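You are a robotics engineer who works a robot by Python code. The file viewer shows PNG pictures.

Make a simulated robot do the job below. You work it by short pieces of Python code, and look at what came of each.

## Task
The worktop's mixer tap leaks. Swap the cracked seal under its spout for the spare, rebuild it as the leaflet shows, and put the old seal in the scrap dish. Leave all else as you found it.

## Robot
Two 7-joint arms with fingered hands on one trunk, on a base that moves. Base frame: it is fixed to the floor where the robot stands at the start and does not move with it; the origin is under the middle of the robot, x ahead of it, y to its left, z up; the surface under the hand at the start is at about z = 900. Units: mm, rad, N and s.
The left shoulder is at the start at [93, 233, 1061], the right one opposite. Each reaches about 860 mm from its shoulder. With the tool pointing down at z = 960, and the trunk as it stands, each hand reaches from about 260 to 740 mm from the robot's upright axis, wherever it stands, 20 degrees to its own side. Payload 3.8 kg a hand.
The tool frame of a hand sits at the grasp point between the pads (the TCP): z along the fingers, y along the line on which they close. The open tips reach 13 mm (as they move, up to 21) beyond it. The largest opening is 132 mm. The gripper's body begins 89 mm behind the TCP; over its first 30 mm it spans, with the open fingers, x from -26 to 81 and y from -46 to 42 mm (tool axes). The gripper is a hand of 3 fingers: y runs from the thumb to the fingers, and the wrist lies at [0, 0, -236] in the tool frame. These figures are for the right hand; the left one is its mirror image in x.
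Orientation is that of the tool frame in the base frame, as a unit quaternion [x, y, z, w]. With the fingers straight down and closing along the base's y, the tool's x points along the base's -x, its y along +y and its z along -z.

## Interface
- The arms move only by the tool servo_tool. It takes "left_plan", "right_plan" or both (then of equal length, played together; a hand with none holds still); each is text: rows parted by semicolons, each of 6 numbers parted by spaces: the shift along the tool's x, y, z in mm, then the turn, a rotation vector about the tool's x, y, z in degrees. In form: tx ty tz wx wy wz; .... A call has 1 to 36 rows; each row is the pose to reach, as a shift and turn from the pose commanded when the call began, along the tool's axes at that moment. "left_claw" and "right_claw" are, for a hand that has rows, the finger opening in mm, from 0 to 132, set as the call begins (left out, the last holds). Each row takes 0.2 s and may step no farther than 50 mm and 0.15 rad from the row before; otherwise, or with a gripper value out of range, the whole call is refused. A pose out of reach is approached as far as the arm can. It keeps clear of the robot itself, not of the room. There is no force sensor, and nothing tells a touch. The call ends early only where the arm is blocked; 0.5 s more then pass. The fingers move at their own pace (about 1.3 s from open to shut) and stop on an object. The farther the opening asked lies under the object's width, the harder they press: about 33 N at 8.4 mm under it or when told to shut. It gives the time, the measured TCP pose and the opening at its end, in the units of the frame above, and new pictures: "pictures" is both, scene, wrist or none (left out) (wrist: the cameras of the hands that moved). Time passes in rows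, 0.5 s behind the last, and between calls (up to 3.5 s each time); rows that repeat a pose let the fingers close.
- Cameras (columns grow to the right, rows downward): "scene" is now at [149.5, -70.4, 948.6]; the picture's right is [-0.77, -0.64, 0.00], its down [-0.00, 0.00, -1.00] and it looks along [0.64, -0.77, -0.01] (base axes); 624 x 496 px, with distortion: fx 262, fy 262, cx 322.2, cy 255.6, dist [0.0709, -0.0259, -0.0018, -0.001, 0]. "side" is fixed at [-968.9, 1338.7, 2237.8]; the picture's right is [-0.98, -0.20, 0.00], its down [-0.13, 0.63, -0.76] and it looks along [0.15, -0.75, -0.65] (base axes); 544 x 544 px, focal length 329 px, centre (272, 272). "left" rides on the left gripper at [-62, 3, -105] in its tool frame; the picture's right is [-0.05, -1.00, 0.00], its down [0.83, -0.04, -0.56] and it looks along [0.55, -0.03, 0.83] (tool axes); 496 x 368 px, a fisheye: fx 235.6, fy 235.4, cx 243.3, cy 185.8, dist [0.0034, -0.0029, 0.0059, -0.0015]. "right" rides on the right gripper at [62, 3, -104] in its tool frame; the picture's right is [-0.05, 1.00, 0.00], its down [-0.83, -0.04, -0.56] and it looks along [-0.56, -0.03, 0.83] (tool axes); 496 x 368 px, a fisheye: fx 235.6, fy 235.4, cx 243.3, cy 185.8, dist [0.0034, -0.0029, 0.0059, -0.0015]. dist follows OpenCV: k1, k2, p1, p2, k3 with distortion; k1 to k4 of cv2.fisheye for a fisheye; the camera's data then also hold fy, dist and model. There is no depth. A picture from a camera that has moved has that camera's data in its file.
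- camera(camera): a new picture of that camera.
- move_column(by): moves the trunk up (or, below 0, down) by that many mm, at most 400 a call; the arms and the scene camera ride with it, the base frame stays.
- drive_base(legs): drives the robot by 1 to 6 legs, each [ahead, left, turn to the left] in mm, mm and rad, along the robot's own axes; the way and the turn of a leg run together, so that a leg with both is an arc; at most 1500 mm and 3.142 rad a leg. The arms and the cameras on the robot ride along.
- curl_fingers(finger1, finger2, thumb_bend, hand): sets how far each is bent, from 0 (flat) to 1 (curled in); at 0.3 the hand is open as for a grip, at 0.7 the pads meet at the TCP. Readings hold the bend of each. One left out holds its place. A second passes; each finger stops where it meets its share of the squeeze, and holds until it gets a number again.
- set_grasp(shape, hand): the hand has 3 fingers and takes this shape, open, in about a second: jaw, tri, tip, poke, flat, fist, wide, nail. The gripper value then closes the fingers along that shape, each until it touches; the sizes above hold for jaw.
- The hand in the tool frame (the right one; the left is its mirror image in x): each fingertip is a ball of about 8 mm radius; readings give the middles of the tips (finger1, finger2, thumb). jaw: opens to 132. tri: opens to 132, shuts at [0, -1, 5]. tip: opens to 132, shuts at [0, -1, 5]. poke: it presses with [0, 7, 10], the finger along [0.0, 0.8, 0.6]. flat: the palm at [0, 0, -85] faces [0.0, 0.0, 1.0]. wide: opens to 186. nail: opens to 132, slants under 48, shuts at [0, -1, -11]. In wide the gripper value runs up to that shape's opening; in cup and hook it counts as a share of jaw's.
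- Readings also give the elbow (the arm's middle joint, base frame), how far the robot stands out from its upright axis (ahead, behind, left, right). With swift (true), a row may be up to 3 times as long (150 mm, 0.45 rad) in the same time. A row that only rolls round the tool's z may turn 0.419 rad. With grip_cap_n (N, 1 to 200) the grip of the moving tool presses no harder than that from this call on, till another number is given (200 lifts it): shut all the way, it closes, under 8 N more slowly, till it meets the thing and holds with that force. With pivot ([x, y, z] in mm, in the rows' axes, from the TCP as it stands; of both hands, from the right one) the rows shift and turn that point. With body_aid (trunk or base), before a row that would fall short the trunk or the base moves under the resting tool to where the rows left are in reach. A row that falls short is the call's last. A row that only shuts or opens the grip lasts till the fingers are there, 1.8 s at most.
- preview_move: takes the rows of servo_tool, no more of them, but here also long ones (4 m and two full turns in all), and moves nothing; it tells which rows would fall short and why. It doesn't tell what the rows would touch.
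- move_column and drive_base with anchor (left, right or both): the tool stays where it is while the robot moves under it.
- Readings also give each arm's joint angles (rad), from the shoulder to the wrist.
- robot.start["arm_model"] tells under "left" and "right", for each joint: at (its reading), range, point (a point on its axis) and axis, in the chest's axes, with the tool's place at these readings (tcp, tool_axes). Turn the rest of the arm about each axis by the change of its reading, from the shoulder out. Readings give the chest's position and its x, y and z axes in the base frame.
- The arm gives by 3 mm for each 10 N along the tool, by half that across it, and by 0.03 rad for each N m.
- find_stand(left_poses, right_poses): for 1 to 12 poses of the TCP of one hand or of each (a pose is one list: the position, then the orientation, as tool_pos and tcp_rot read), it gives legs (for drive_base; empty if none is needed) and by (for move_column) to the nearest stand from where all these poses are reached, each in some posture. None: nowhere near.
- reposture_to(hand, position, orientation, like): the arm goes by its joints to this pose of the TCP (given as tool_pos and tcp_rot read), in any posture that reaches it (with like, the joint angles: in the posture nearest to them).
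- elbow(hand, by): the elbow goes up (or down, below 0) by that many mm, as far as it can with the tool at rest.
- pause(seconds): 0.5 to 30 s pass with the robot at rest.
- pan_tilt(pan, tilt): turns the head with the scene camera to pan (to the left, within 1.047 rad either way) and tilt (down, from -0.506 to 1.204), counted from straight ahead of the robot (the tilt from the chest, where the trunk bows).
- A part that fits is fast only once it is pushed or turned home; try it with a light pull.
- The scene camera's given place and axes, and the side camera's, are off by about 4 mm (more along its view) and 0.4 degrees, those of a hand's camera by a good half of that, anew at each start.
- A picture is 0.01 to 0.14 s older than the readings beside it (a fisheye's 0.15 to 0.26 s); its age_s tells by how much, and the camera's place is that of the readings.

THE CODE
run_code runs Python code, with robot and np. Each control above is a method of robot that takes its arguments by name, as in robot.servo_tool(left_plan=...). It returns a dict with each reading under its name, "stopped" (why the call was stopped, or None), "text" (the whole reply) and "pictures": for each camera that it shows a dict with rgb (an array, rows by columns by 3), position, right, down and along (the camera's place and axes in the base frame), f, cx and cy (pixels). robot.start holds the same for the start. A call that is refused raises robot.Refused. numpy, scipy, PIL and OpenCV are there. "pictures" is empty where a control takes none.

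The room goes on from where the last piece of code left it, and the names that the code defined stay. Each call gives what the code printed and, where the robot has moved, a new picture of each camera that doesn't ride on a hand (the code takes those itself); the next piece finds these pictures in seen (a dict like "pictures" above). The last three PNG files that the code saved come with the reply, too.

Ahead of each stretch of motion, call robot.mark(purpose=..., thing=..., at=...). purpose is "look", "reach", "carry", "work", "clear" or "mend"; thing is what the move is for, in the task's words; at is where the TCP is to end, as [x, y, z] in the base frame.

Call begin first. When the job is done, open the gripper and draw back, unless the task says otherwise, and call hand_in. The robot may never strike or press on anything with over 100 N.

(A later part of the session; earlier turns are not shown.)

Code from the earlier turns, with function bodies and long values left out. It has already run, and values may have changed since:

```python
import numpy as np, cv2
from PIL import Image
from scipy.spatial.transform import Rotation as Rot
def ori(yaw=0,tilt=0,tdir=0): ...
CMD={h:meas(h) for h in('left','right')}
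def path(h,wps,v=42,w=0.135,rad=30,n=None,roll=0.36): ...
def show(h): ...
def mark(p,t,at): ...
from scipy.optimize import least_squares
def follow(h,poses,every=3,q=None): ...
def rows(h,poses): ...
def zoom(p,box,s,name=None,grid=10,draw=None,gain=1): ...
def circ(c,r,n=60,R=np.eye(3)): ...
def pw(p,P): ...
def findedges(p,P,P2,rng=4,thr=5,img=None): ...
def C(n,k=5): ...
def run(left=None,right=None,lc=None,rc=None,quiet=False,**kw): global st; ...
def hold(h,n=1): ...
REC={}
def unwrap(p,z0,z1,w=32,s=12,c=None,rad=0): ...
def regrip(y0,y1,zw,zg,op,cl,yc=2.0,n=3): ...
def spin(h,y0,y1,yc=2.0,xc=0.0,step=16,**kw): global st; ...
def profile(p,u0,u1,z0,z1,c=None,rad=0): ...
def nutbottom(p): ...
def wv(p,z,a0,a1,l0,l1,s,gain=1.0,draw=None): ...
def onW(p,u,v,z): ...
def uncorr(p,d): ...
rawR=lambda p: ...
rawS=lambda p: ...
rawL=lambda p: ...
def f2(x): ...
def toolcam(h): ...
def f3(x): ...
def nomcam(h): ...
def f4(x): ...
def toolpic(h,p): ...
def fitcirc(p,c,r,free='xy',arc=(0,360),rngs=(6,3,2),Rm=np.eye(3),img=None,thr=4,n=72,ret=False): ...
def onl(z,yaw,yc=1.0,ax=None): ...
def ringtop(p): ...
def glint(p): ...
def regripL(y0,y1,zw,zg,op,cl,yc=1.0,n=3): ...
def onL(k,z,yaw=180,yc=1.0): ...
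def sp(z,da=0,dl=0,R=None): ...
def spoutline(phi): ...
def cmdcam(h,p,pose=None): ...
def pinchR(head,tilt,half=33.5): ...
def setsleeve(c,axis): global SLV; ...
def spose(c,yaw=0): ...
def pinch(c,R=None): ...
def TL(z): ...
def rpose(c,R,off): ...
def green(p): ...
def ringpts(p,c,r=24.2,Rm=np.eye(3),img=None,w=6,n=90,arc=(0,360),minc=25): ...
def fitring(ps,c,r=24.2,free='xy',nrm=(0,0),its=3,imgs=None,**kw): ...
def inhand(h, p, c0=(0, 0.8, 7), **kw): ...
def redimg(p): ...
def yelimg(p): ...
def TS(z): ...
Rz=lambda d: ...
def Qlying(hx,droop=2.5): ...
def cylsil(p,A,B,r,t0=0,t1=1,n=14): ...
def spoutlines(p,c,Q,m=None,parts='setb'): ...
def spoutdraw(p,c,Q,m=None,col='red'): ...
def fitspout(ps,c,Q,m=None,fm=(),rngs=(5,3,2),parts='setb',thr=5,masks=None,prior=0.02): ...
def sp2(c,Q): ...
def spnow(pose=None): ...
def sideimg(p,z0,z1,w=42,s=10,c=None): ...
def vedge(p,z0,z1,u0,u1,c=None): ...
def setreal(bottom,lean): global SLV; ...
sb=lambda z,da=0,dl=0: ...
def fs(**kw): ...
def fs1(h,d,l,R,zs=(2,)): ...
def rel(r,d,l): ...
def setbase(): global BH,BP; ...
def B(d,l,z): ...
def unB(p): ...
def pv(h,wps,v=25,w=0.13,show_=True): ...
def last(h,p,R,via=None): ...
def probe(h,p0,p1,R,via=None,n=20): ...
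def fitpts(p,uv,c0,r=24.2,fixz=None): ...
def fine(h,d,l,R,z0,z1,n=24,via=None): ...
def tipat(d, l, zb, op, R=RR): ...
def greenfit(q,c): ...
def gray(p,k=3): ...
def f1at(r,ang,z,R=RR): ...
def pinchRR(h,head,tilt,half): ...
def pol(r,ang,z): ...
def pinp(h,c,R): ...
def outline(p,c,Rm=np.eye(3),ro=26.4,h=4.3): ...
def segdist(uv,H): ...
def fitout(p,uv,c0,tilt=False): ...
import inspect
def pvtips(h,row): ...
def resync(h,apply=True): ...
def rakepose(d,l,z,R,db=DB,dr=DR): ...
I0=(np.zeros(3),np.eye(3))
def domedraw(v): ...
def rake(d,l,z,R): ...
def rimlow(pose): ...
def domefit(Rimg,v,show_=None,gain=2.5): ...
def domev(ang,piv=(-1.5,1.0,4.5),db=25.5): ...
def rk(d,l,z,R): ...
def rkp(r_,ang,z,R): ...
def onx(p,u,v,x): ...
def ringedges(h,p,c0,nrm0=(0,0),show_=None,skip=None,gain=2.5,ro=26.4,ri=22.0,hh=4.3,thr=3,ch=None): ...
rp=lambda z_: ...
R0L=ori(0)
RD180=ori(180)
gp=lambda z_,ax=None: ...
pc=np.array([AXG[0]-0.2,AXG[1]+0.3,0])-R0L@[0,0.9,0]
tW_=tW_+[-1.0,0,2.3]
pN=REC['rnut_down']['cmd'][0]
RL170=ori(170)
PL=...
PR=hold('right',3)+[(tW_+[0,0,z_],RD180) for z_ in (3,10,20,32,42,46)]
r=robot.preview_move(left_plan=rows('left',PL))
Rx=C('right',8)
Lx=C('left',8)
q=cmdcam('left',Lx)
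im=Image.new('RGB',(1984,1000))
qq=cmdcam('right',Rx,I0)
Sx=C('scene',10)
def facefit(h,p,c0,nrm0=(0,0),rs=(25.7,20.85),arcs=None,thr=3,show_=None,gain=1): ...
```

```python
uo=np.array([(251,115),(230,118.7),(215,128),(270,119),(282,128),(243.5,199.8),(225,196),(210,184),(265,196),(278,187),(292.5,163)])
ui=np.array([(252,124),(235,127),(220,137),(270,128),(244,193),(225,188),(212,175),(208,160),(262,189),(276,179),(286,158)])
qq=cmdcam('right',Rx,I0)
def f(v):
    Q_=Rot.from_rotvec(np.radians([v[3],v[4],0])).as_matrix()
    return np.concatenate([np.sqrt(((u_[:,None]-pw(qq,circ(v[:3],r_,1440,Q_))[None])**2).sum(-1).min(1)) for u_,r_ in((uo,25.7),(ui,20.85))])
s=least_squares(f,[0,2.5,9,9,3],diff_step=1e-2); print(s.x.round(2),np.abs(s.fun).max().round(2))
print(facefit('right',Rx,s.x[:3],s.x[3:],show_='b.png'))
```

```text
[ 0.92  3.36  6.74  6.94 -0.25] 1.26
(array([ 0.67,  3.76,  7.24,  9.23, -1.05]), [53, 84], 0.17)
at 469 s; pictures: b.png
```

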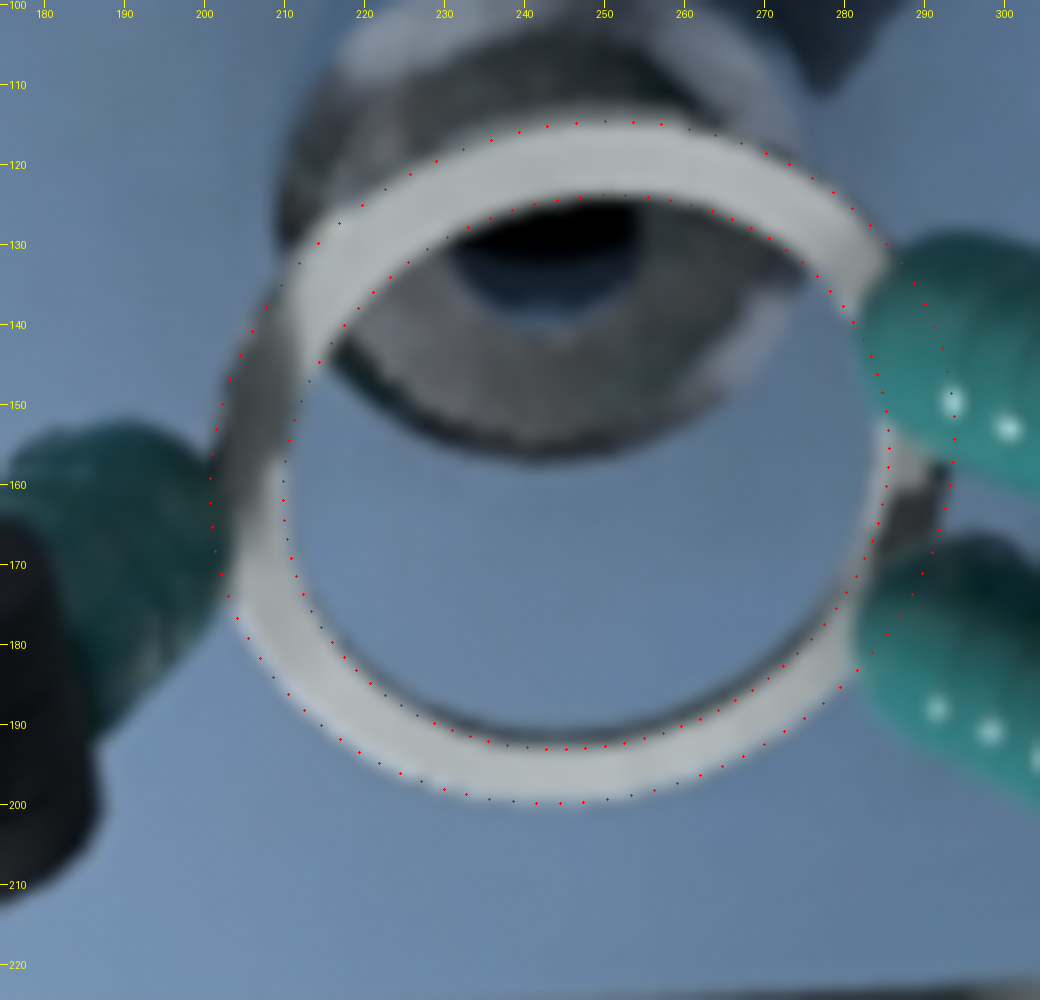

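```python
q=cmdcam('right',Rx); print(fitcirc(q,[563,-575,957.2],8.8,free='xy',arc=(100,260)),fitcirc(q,[563,-575,957.2],19.9,free='xy',arc=(120,240)))
Qr=Rot.from_rotvec(np.radians([9.2,-1.0,0])).as_matrix(); RT=RD180@Qr.T; bot=np.array([0.67,3.76,7.24])+Qr[:,2]*4.0
DM=np.array([563.1,-575.0,0])
wp_=lambda z_:(DM+[0,0,z_]-RT@bot,RT)
P=path('right',[wp_(966)],v=16,w=0.06)+[wp_(960.5),wp_(958.2)]
mark('mend','white ring',P[-1][0])
run(right=P)
st=robot.set_grasp(shape='nail',hand='right')
Rx=C('right',8); q=cmdcam('right',Rx); zoom(Rx,(175,100,305,225),8,'a.png')
o=[fitcirc(q,DM+[0,0,961],r_,free='xyz',thr=2) for r_ in (25.7,20.85)]; print(o,fitcirc(q,DM+[0,0,957],8.8,free='xyz')); show('right')
```

```text
(array([ 565.29, -575.54,  957.2 ]), 8.8, 72, 0.23) (array([ 560.54, -574.81,  957.2 ]), 19.9, 64, 0.34)
t 470.1 rows 6
right pos [ 563.2 -569.5  969.1] err [0.8 0.7 0.4] rot err(W,deg) [ 0.22 -0.26  0.02] open 40.3 jaw 
   tips [[12.0, 29.5, 6.4], [-11.0, 29.0, 5.4], [0.1, -29.0, 4.3]] J [1.354, 1.454, -1.248, 1.644, -1.592, 1.51, -1.063] elbow [ 286. -645. 1236.]
[(array([ 562.97, -577.24,  956.31]), 25.7, 47, 0.28), (array([ 560.81, -577.34,  951.51]), 20.85, 56, 0.37)] (array([ 563.34, -576.51,  955.63]), 8.8, 69, 0.26)
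right pos [ 563.  -568.2  967.7] err [ 0.7  1.9 -1. ] rot err(W,deg) [ 0.2  -0.16 -0.1 ] open 130.6 nail 
   tips [[12.4, 71.9, 5.8], [-11.7, 72.2, 5.9], [-0.2, -73.6, 5.5]] J [1.351, 1.454, -1.248, 1.644, -1.592, 1.506, -1.065] elbow [ 286. -645. 1236.]
at 471 s; pictures: scene, side, a.png
```

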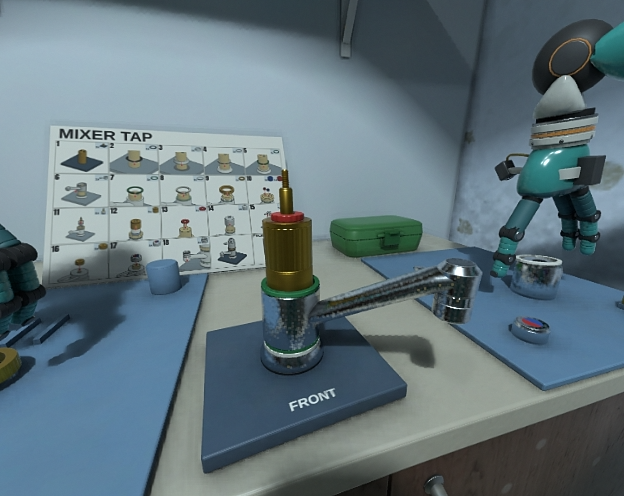

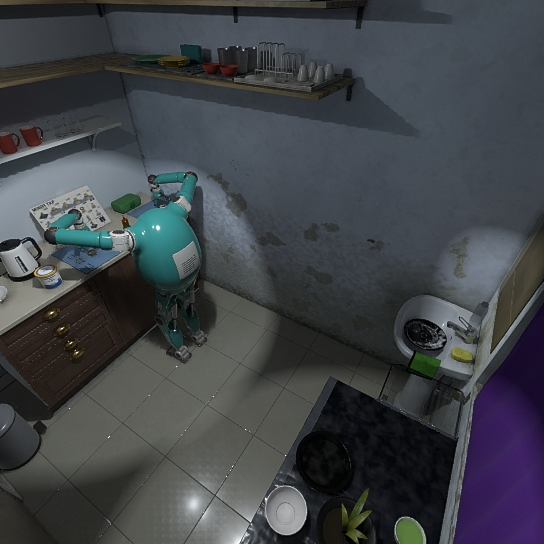

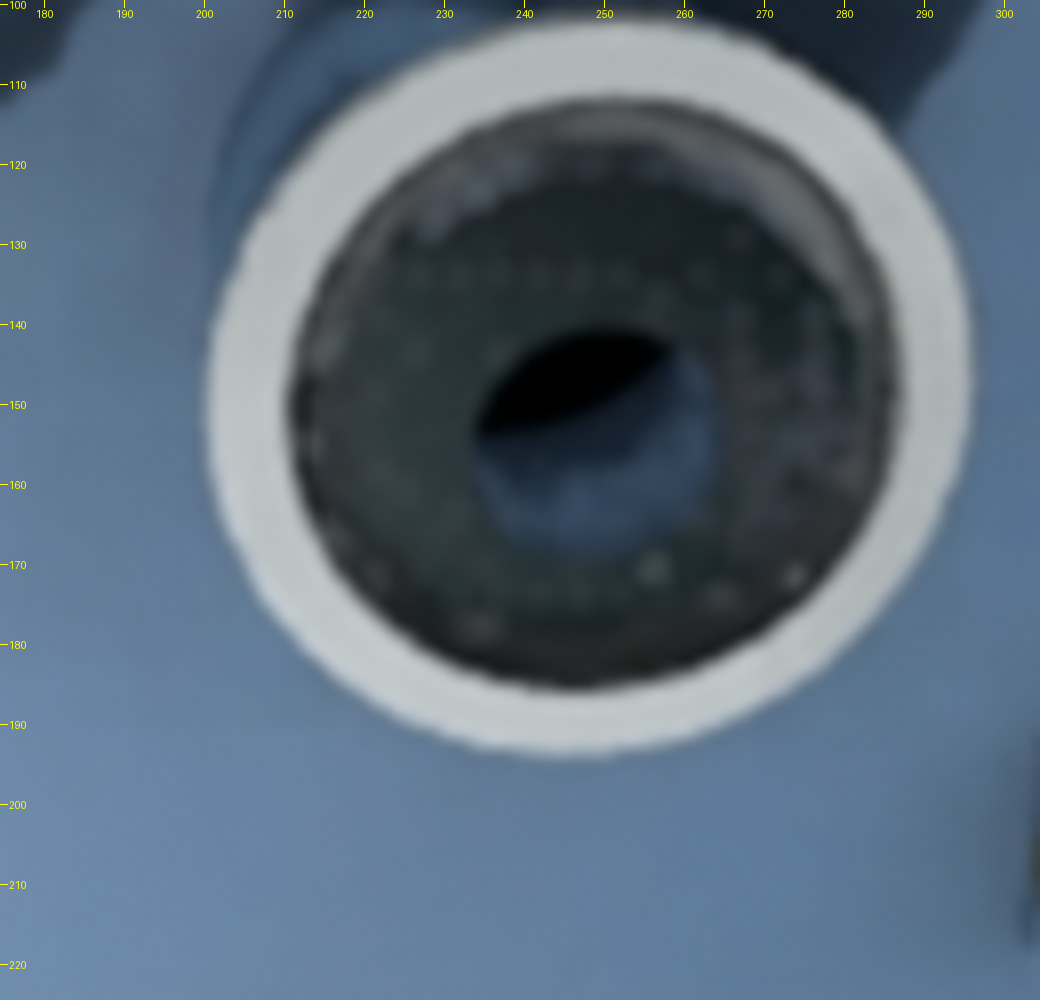

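```python
uo=np.array([(250,102.5),(230,106),(212,120),(200.5,150),(205,172),(222,189),(245,194),(270,189),(288,173),(296,147),(290,123),(272,107)])
ui=np.array([(251,111.5),(232,116),(217,129),(210.5,150),(216,171),(230,182),(247,186),(268,181),(281,168),(287,147),(282,128),(268,115)])
qq=cmdcam('right',Rx,I0)
s=least_squares(f,[4,3.5,6,9,8],diff_step=1e-2); print(s.x.round(2),np.abs(s.fun).max().round(2))
v=facefit('right',Rx,s.x[:3],s.x[3:],show_='b.png'); print(v); v=v[0]
pm,Rm=CMD['right']; Qw=Rm@Rot.from_rotvec(np.radians([v[3],v[4],0])).as_matrix(); print('top centre',pm+Rm@v[:3],'normal',-Qw[:,2])
Sx=C('scene',10); zoom(Sx,(495,230,585,305),12,'a.png')
```

```text
[ 6.88  4.56  6.76  8.68 -7.76] 0.98
(array([ 6.79,  4.72,  7.33, 10.04, -7.01]), [54, 90], 0.13)
top centre [ 569.219 -575.953  962.371] normal [ 0.104 -0.015  0.994]
at 471 s; pictures: b.png, a.png
```

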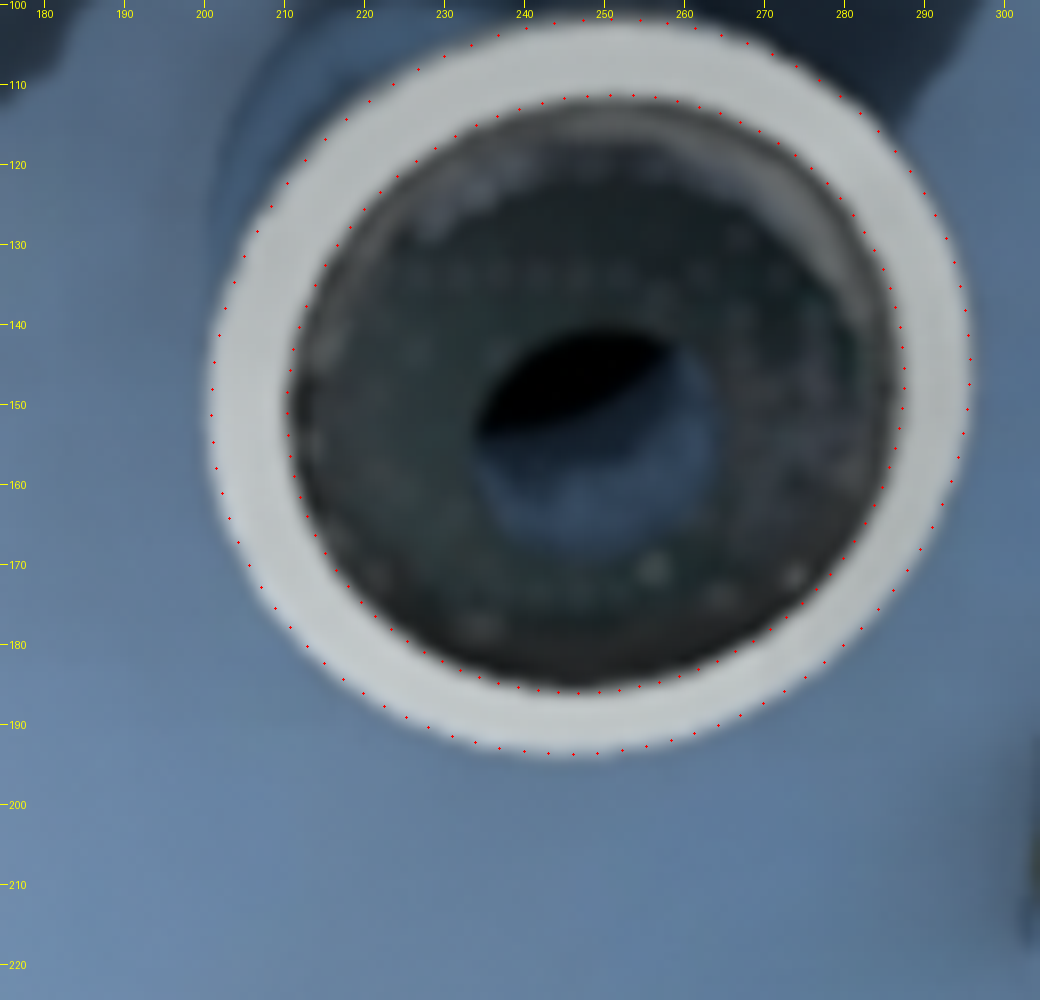

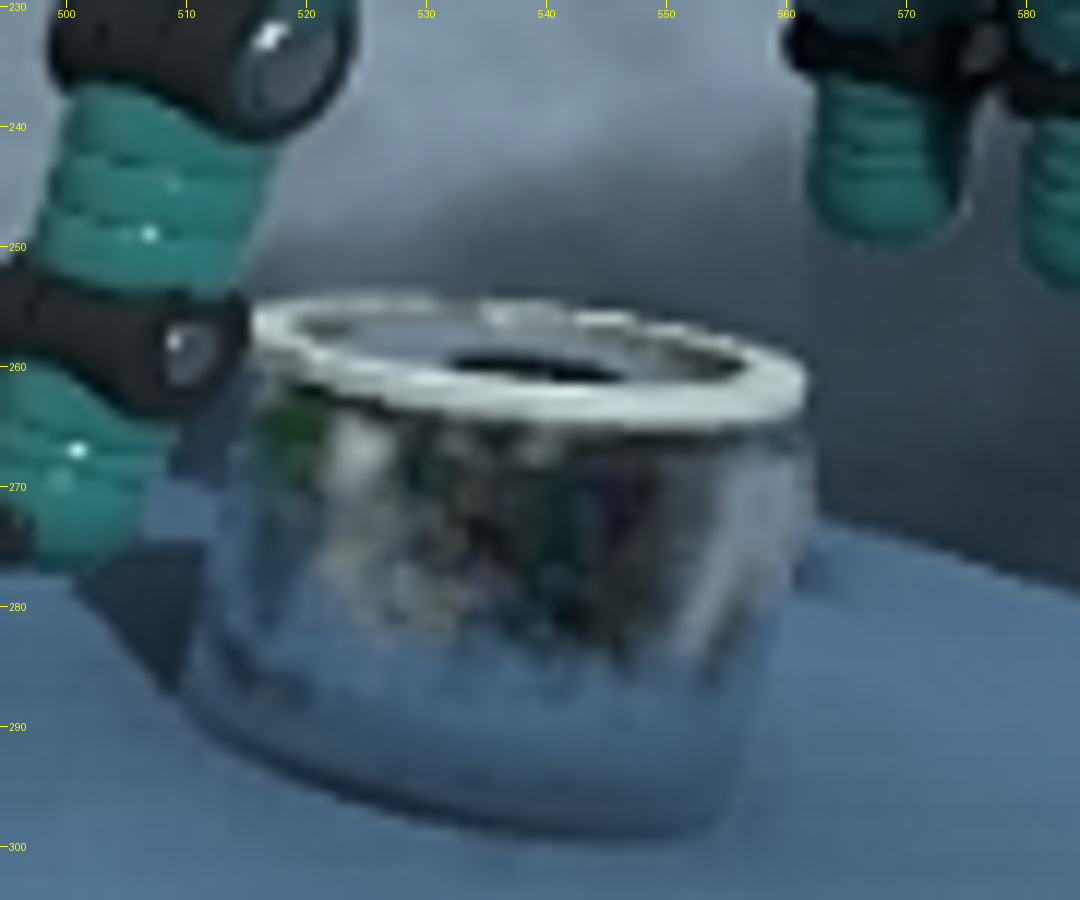

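```python
def tilted(R,n):
    n=np.array(n,float)/np.linalg.norm(n); ax=np.cross([0,0,1.],n); return Rot.from_rotvec(ax/np.linalg.norm(ax)*np.arcsin(np.linalg.norm(ax))).as_matrix()@R
RT=tilted(RD180,[0.104,-0.015,0.994]); cW=np.array([568.2,-575.3,961.0]); offT=np.array([0,0.5,-4.3])
P=path('right',[(cW+[0,0,1]-RT@offT,RT)],v=8,w=0.07)+[(cW-RT@offT,RT)]*2
run(right=P,rc=57,grip_cap_n=200)
Rx=C('right',8); v=facefit('right',Rx,offT,(0,0),show_='a.png'); print(v)
qq=cmdcam('right',Rx); print(fitcirc(qq,[564,-575,956.4],8.8,free='xyz'))
```

```text
t 472.9 rows 7
right pos [ 568.5 -574.9  956. ] err [ 0.7 -0.2 -0.7] rot err(W,deg) [-0.16 -0.14  0.05] open 57.6 nail 
   tips [[12.6, 34.8, -5.0], [-12.0, 35.3, -5.1], [0.5, -36.4, -4.6]] J [1.325, 1.379, -1.229, 1.386, -1.414, 1.562, -1.276] elbow [ 300. -638. 1218.]
(array([ 0.88,  0.51, -5.27, -0.31,  1.46]), [54, 90], 0.09)
(array([ 565.17, -575.19,  958.82]), 8.8, 69, 0.09)
at 473 s; pictures: scene, side, a.png
```

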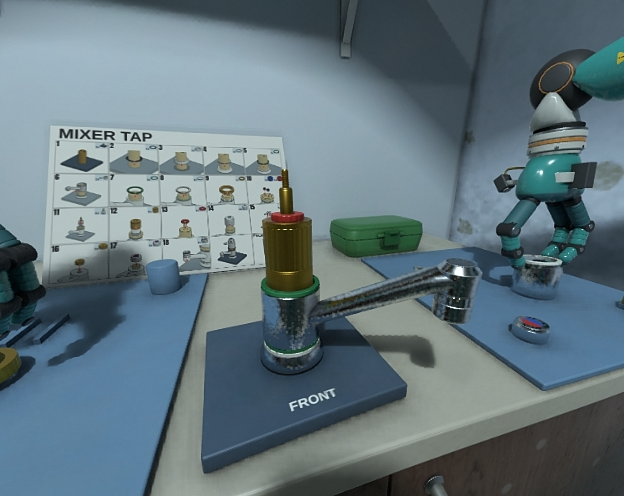

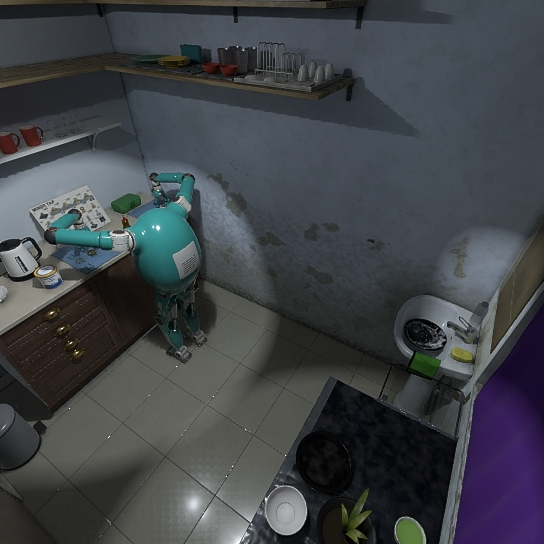

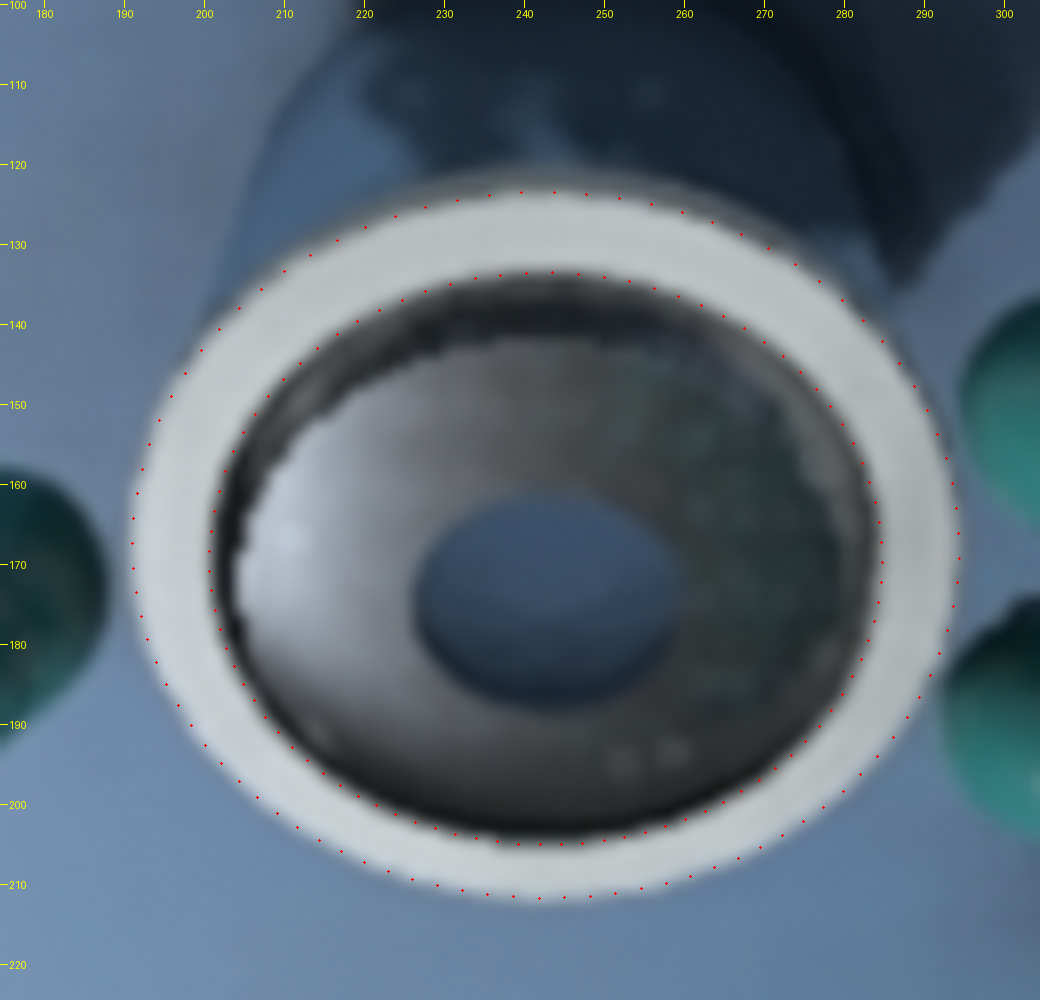

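```python
p0=CMD['right'][0]+RT@[0.8,0,0.7]
mark('reach','white ring',p0)
run(right=[(p0,RT)]*8,rc=34,grip_cap_n=6)
P=[(p0+[0,0,2],RT),(p0+[0,0,8],RT),(p0+[0,0,16],RT)]; sv=CMD['right']; CMD['right']=P[-1]; P+=path('right',[(p0+[0,0,40],RD180)],v=12); CMD['right']=sv
run(right=P)
Rx=C('right',8); v=facefit('right',Rx,(0,0,-6),(0,0),show_='a.png'); print(v)
```

```text
t 475.0 rows 8
right pos [ 569.5 -573.7  956.5] err [1.1 1.  0.5] rot err(W,deg) [-0.16 -0.14  0.05] open 44.3 nail 
   tips [[11.9, 26.6, -11.1], [-11.6, 28.9, -11.6], [-0.3, -32.0, -11.1]] J [1.325, 1.374, -1.23, 1.381, -1.415, 1.562, -1.276] elbow [ 301. -637. 1218.]
t 476.6 rows 6
right pos [ 568.1 -574.2  995.1] err [-0.4  0.5 -0.9] rot err(W,deg) [0.11 0.02 0.19] open 44.4 nail 
   tips [[11.9, 26.6, -11.1], [-12.9, 27.8, -10.9], [0.1, -32.1, -11.5]] J [1.353, 1.468, -1.185, 1.499, -1.422, 1.538, -1.23] elbow [ 279. -648. 1239.]
(array([  1.69,   0.67, -10.55,   3.93,   3.01]), [40, 71], 0.4)
at 477 s; pictures: scene, side, a.png
```

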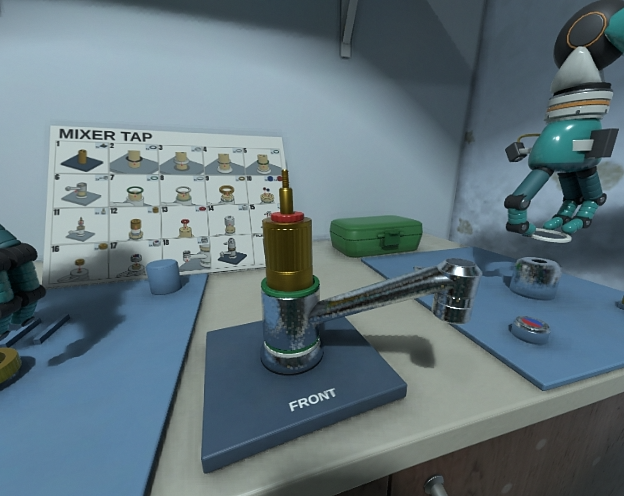

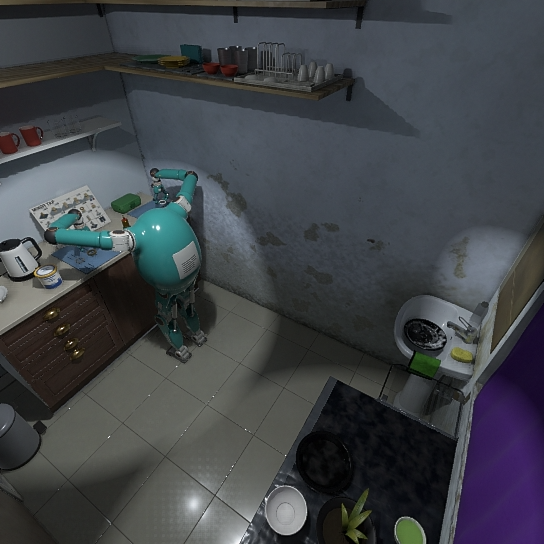

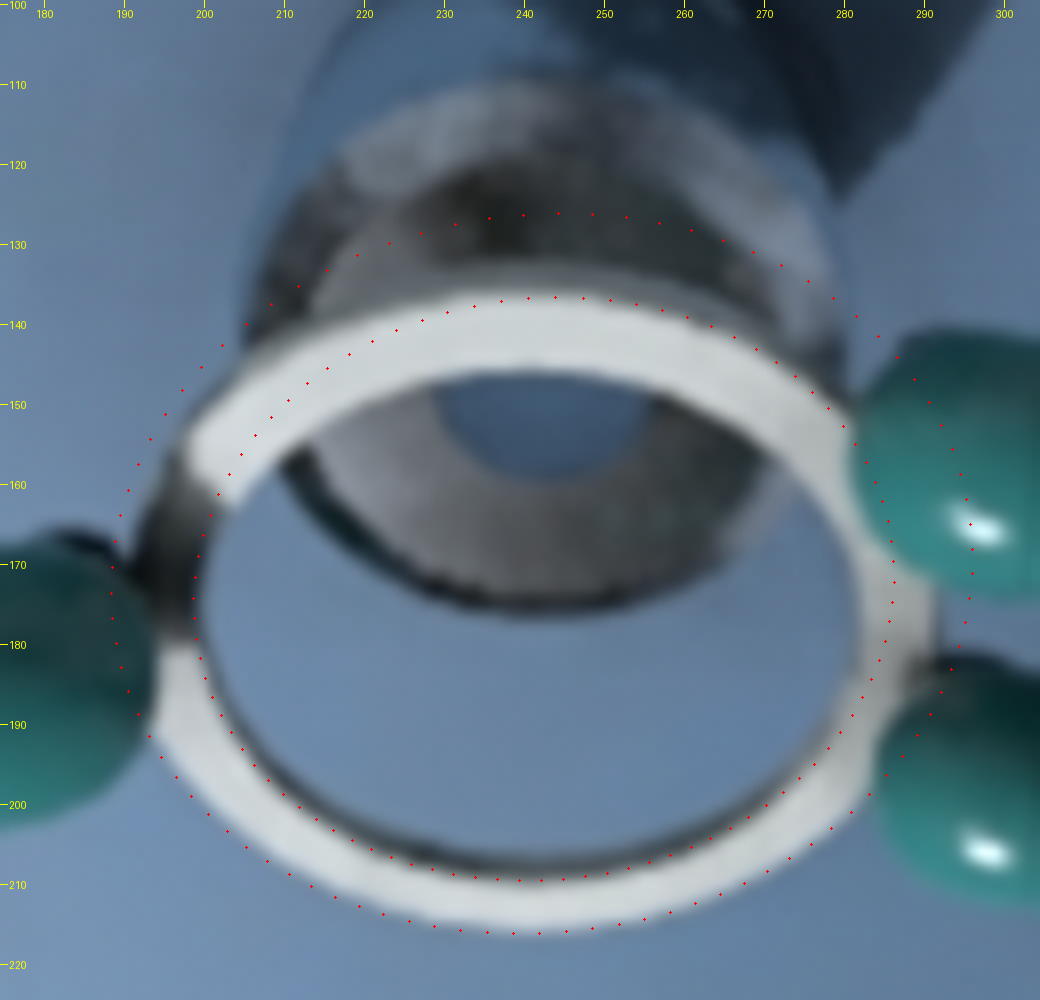

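```python
uo=np.array([(242,136.3),(222,139.5),(205,148.5),(262,139.5),(276,147),(241,216),(220,212.5),(202,201),(262,213),(278,203),(291.5,177),(190.5,172)])
ui=np.array([(241,145.7),(222,149.5),(207,159),(260,149),(274,159),(282,177),(241,209.3),(220,205.5),(205,194),(262,205),(276,195),(199,176)])
qq=cmdcam('right',Rx,I0)
s=least_squares(f,[-2,-0.5,-6,0,8],diff_step=1e-2); print(s.x.round(2),np.abs(s.fun).max().round(2))
src=inspect.getsource(facefit).replace('def facefit(h,p,c0,nrm0=(0,0),','def facefit(h,p,c0,nrm0=(0,0),rgs=(3,2,2),').replace('for rg in (7,4,2.5,2)','for rg in rgs'); exec(src)
v=facefit('right',Rx,s.x[:3],s.x[3:],show_='b.png'); print(v); vW=v[0]
Sx=C('scene',10); zoom(Sx,(495,185,615,260),12,'a.png')
```

```text
[-3.96 -0.67 -5.56  0.14  6.61] 0.83
(array([-3.65, -0.73, -6.1 , -0.89,  7.21]), [52, 90], 0.09)
at 477 s; pictures: b.png, a.png
```

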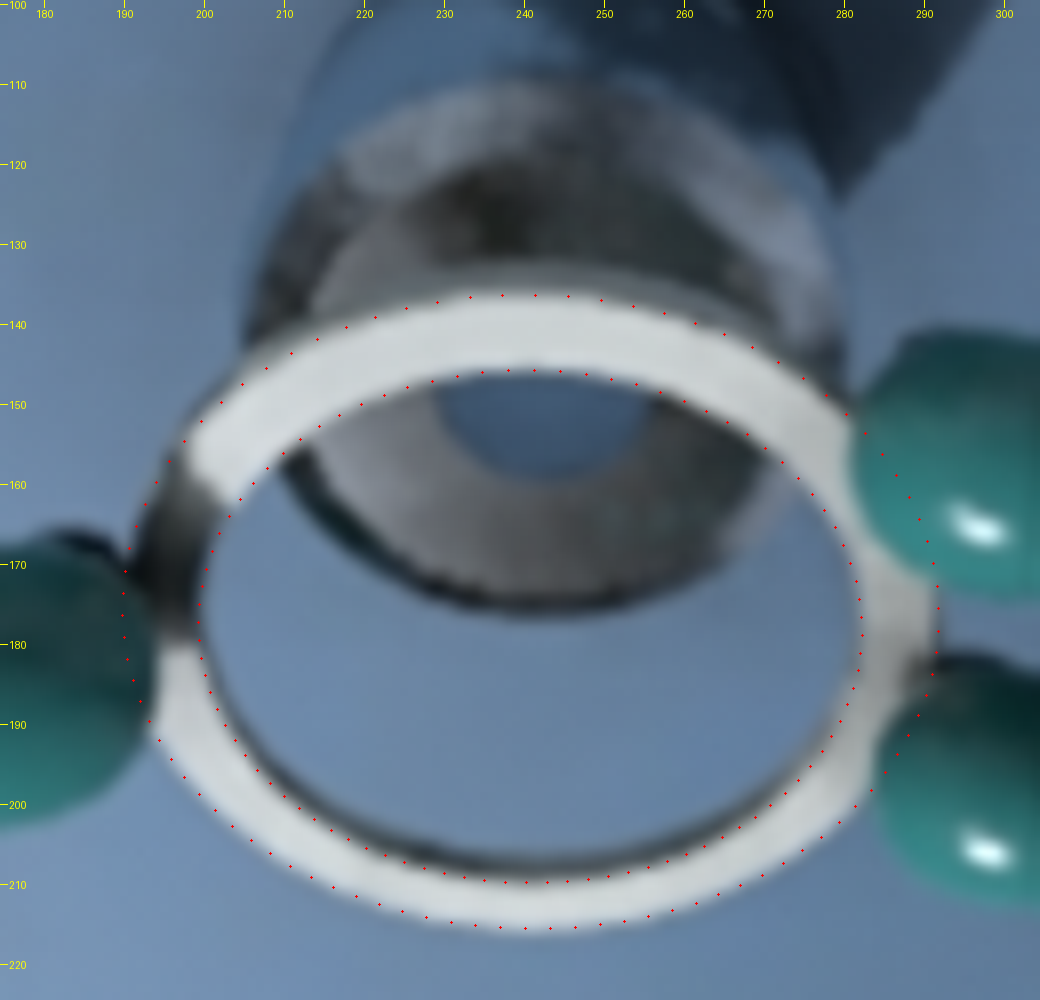

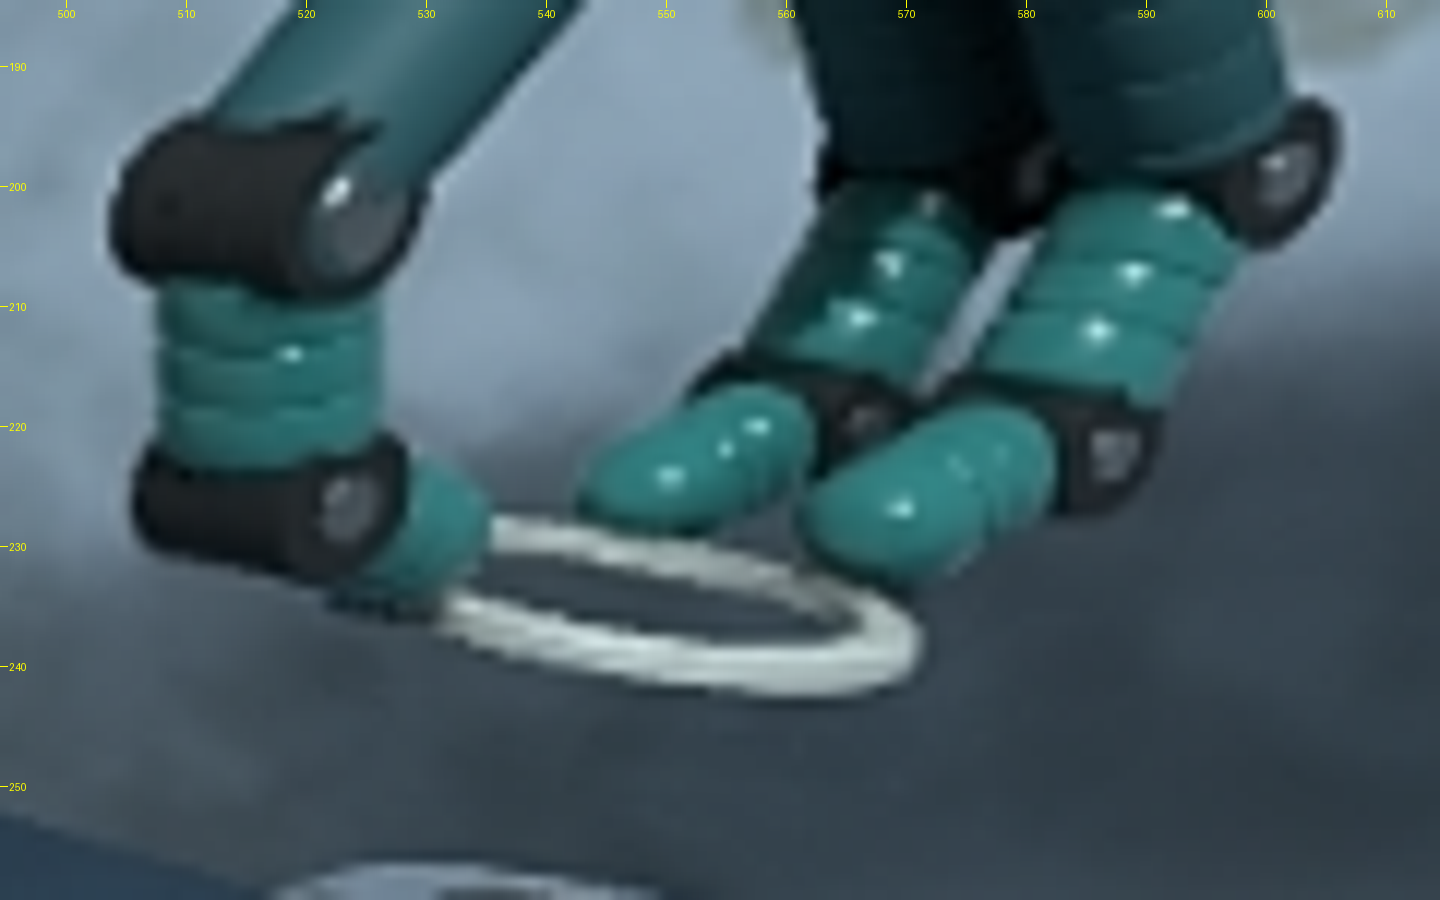

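```python
Lx=C('left',8); q=cmdcam('left',Lx); yi=yelimg(Lx)[...,None]
o1=fitcirc(q,[568.5,73.5,924.4],22,free='xyr',img=yi); o2=fitcirc(q,[568.5,73.5,924.4],29,free='xyr',img=yi); print(o1,o2)
Qr=Rot.from_rotvec(np.radians([vW[3],vW[4],0])).as_matrix(); RT=RD180@Qr.T; offW=vW[:3]+Qr[:,2]*2.0
AXW=np.array([516.6,-195.0]); wq=lambda z_:rpose([*AXW,z_],RT,offW)
PR=path('right',[rpose([548,-450,1075],RT,offW),rpose([520,-270,1112],RT,offW),wq(1112),wq(1064)],v=30,rad=16)+[wq(1061.5),wq(1061)]
for p_,R_ in PR: print((p_+R_@offW).round(),end=' ')
pNg=np.array([*(o1[0][:2]+o2[0][:2])/2,923.8])-RL170@[0,1.0,0]; print(pNg)
PL=path('left',[(pNg+[0,0,25],RL170),(pNg,RL170)],v=12,rad=8)
print(robot.preview_move(right_plan=rows('right',PR))['text']); follow('right',PR,every=4)
```

```text
(array([569.16,  75.02, 924.4 ]), np.float64(21.02), 70, 0.24) (array([568.83,  75.36, 924.4 ]), np.float64(28.71), 72, 0.27)
[ 563. -561. 1008.] [ 560. -536. 1023.] [ 556. -511. 1038.] [ 553. -485. 1054.] [ 549. -460. 1069.] [ 545. -432. 1079.] [ 541. -403. 1085.] [ 536. -374. 1091.] [ 532. -345. 1097.] [ 527. -316. 1103.] [ 523. -287. 1109.] [ 519. -258. 1112.] [ 518. -228. 1112.] [ 517. -199. 1108.] [ 517. -195. 1079.] [ 517. -195. 1064.] [ 517. -195. 1062.] [ 517. -195. 1061.] [569.169  76.175 923.8  ]
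every row is in reach
right fingertips at the last pose, as now bent (base frame): [[422.0, -393.0, 1065.0], [399.0, -387.0, 1068.0], [431.0, -335.0, 1069.0]]
0 [ 1.37  1.46 -1.18  1.52 -1.42  1.56 -1.19] 0.0 [ 282. -645. 1241.]
4 [ 1.55  1.32 -1.16  1.58 -1.31  1.78 -0.93] 0.0 [ 324. -613. 1258.]
8 [ 1.67  1.14 -1.15  1.67 -1.24  1.8  -0.61] 0.0 [ 367. -567. 1269.]
12 [ 1.79  0.88 -1.16  1.63 -1.2   1.78 -0.37] 0.0 [ 411. -490. 1282.]
16 [ 1.73  0.79 -1.21  1.64 -1.27  1.69 -0.32] 0.0 [ 424. -469. 1258.]
17 [ 1.73  0.79 -1.21  1.64 -1.27  1.69 -0.32] 0.0 [ 424. -469. 1258.]
at 477 s; pictures: scene, side
```

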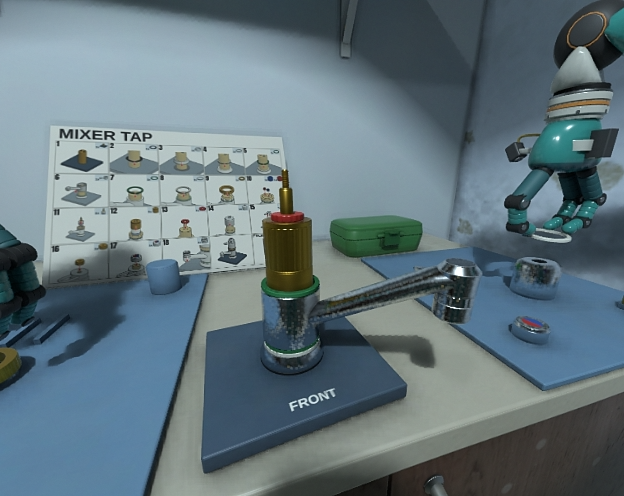

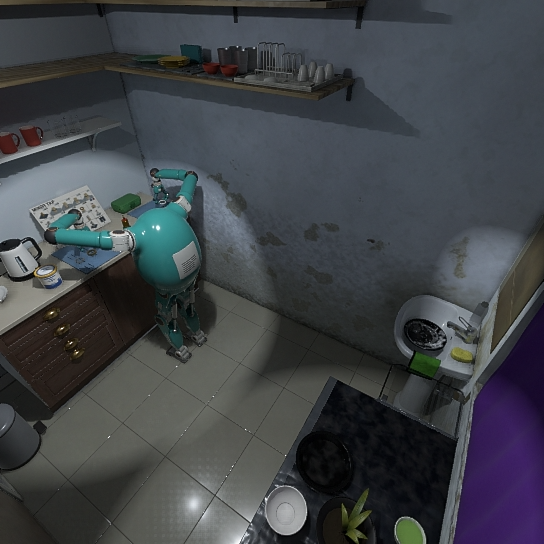

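```python
PR=PR[:13]+[rpose([517.2,-204,1111],RT,offW),wq(1102),wq(1080),wq(1065),wq(1061.5),wq(1061)]
mark('carry','white ring',wq(1018)[0])
run(left=PL,right=PR)
Rx=C('right',8); Sx=C('scene',8); q=cmdcam('right',Rx)
v=facefit('right',Rx,vW[:3],vW[3:]); print(v)
print('limiter',fitcirc(q,[*AXW,1054],13.6,free='xyr',img=redimg(q)[...,None]),fitcirc(q,[*AXW,1054],13.6,free='xy',img=redimg(q)[...,None]))
im=Image.new('RGB',(1984,1000)); im.paste(zoom(Rx,(180,110,304,235),8),(0,0)); im.paste(unwrap(Sx,1035,1092,w=31,s=16,c=[516,-194.5]),(992,0)); im.save('a.png')
```

```text
t 480.7 rows 19
left pos [569.7  76.1 924.5] err [ 0.5 -0.1  0.7] rot err(W,deg) [-0.11 -0.01  0.07] open 74.5 jaw 
   tips [[-12.1, 45.7, 5.0], [12.5, 44.9, 4.5], [0.3, -47.1, 3.9]] J [1.578, 1.061, -1.499, 1.719, -1.482, 1.328, 2.365] elbow [ 381.  298. 1231.]
right pos [ 519.6 -196.7 1056.5] err [ 0.1 -1.   0. ] rot err(W,deg) [-0.04 -0.19  0.27] open 44.4 nail 
   tips [[11.9, 26.6, -11.1], [-12.9, 27.8, -10.9], [0.1, -32.1, -11.5]] J [1.738, 0.792, -1.22, 1.644, -1.267, 1.682, -0.326] elbow [ 424. -471. 1259.]
(array([-3.96, -0.69, -5.55, -0.73,  6.65]), [50, 85], 0.17)
limiter (array([ 515.83, -193.75, 1054.  ]), np.float64(13.74), 54, 0.29) (array([ 515.76, -193.76, 1054.  ]), 13.6, 55, 0.29)
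at 481 s; pictures: scene, side, a.png
```

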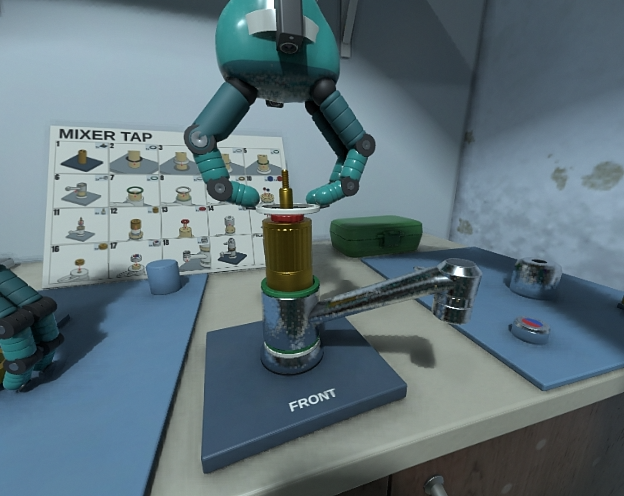

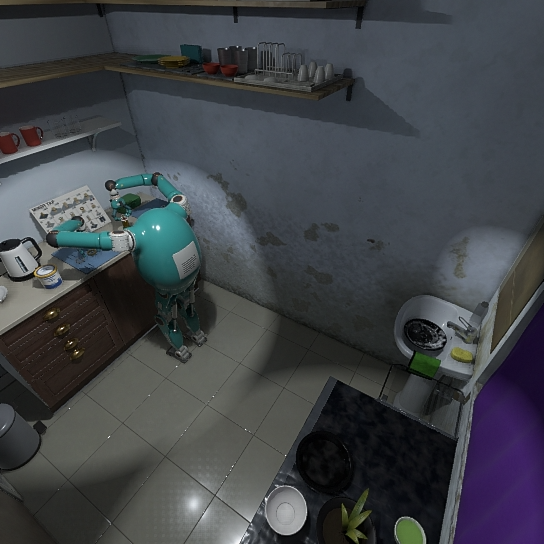

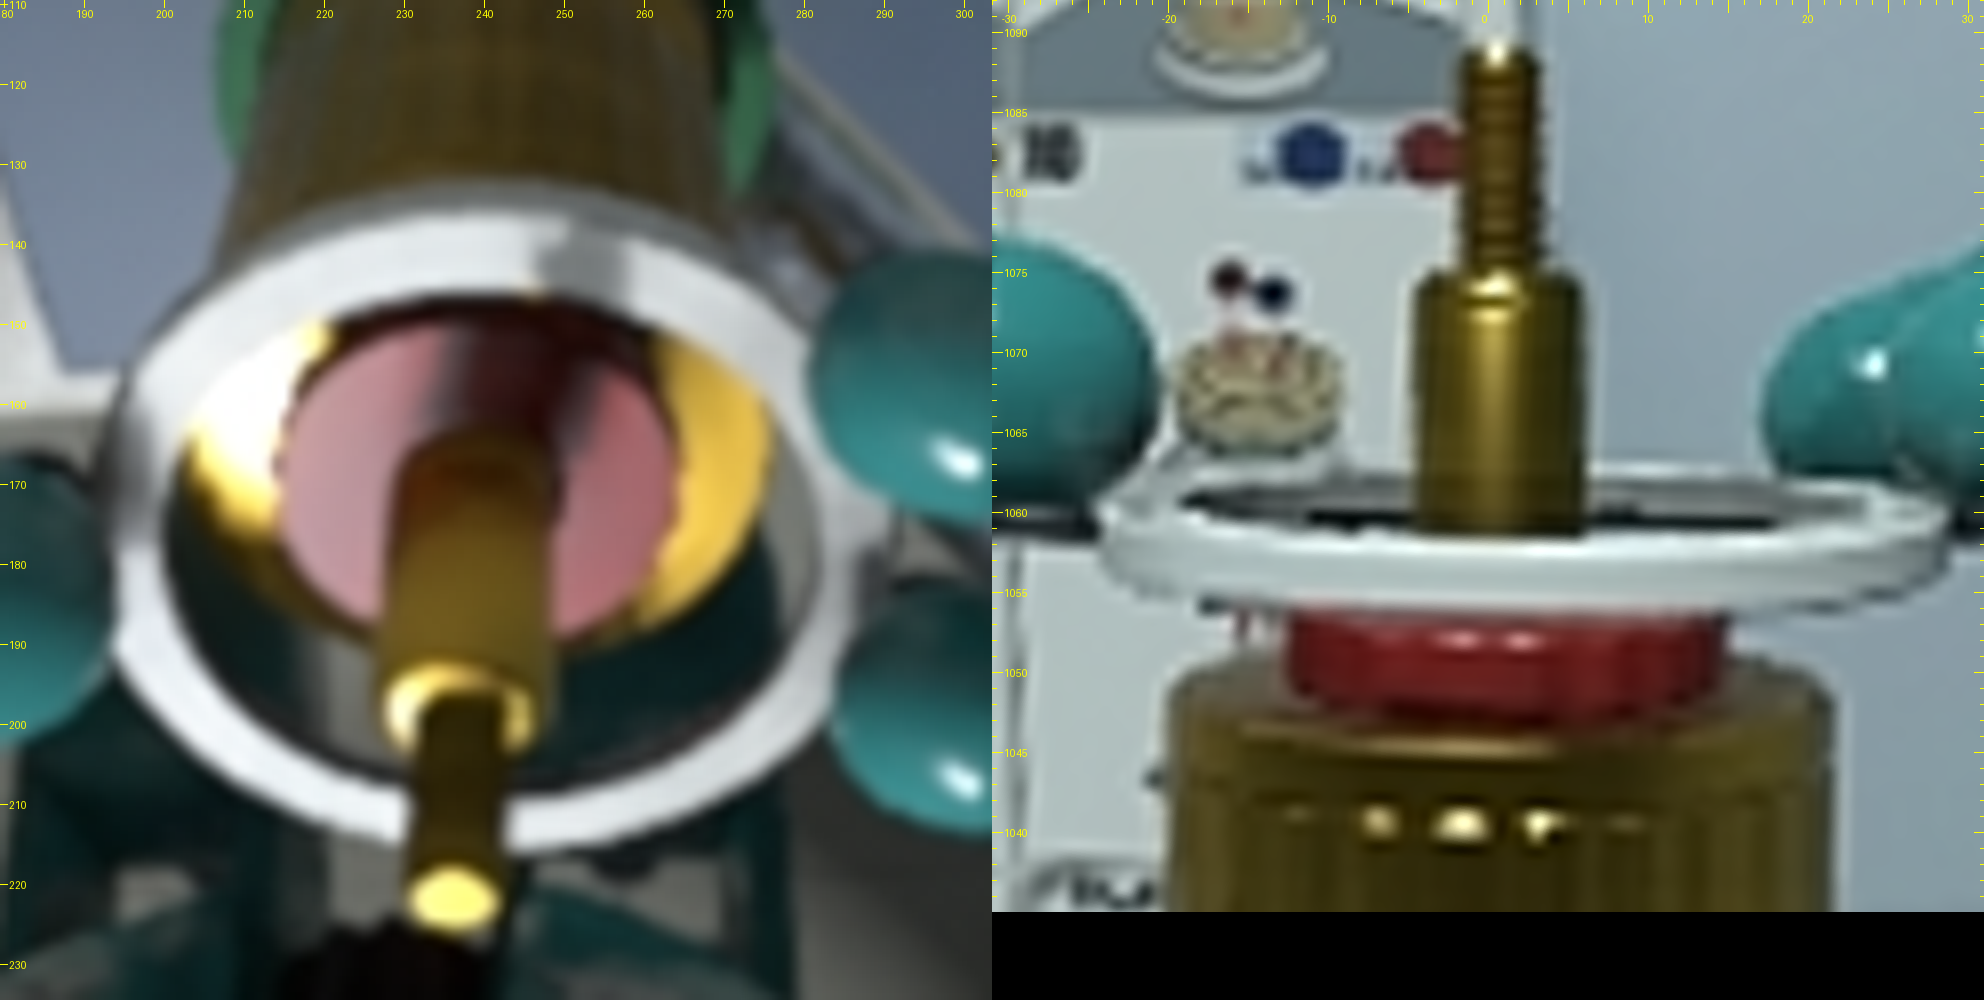

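```python
RS_=(26.35,21.4)
v=facefit('right',Rx,vW[:3]+[-1.5,0,2.5],vW[3:],rs=RS_); print(v); vW=v[0]
Qr=Rot.from_rotvec(np.radians([vW[3],vW[4],0])).as_matrix(); offW=vW[:3]+Qr[:,2]*2.0
print('ring centre',CMD['right'][0]+RT@offW,'normal',-(RT@Qr)[:,2]); print('tip',onW(q,236,222,1089))
```

```text
(array([-5.64, -0.8 , -2.94, -0.78,  6.6 ]), [50, 85], 0.18)
ring centre [ 514.208 -194.879 1058.116] normal [ 0.011 -0.002  1.   ]
tip [ 516.176 -193.358 1089.   ]
at 481 s; pictures: none, as the robot has not moved
```

```python
AXW=np.array([515.9,-193.55])
run(right=[wq(z_) for z_ in (1056,1053.5,1052.2,1052)])
Rx=C('right',8); Sx=C('scene',8); q=cmdcam('right',Rx)
v=facefit('right',Rx,vW[:3],vW[3:],rs=RS_); print(v, CMD['right'][0]+RT@(v[0][:3]+Qr[:,2]*2))
print('limiter',fitcirc(q,[*AXW,1054],13.6,free='xyr',img=redimg(q)[...,None]),fitcirc(q,[*AXW,1054],13.7,free='xyz',img=redimg(q)[...,None]))
im=Image.new('RGB',(1984,1000)); im.paste(zoom(Rx,(180,110,304,235),8),(0,0)); im.paste(unwrap(Sx,1035,1092,w=31,s=16,c=[516,-194.5]),(992,0)); im.save('a.png')
```

```text
t 481.6 rows 4
right pos [ 520.9 -193.5 1050.4] err [-0.2  0.8  0. ] rot err(W,deg) [-0.04 -0.19  0.27] open 44.4 nail 
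   tips [[11.9, 26.6, -11.1], [-12.9, 27.8, -10.9], [0.1, -32.1, -11.5]] J [1.73, 0.784, -1.227, 1.639, -1.278, 1.674, -0.328] elbow [ 423. -467. 1258.]
(array([-5.7 , -0.83, -2.85, -0.7 ,  6.47]), [51, 81], 0.18) [ 515.829 -193.519 1051.919]
limiter (array([ 516.22, -194.55, 1054.  ]), np.float64(13.55), 57, 0.45) (array([ 515.38, -194.5 , 1052.99]), 13.7, 57, 0.45)
at 482 s; pictures: scene, side, a.png
```

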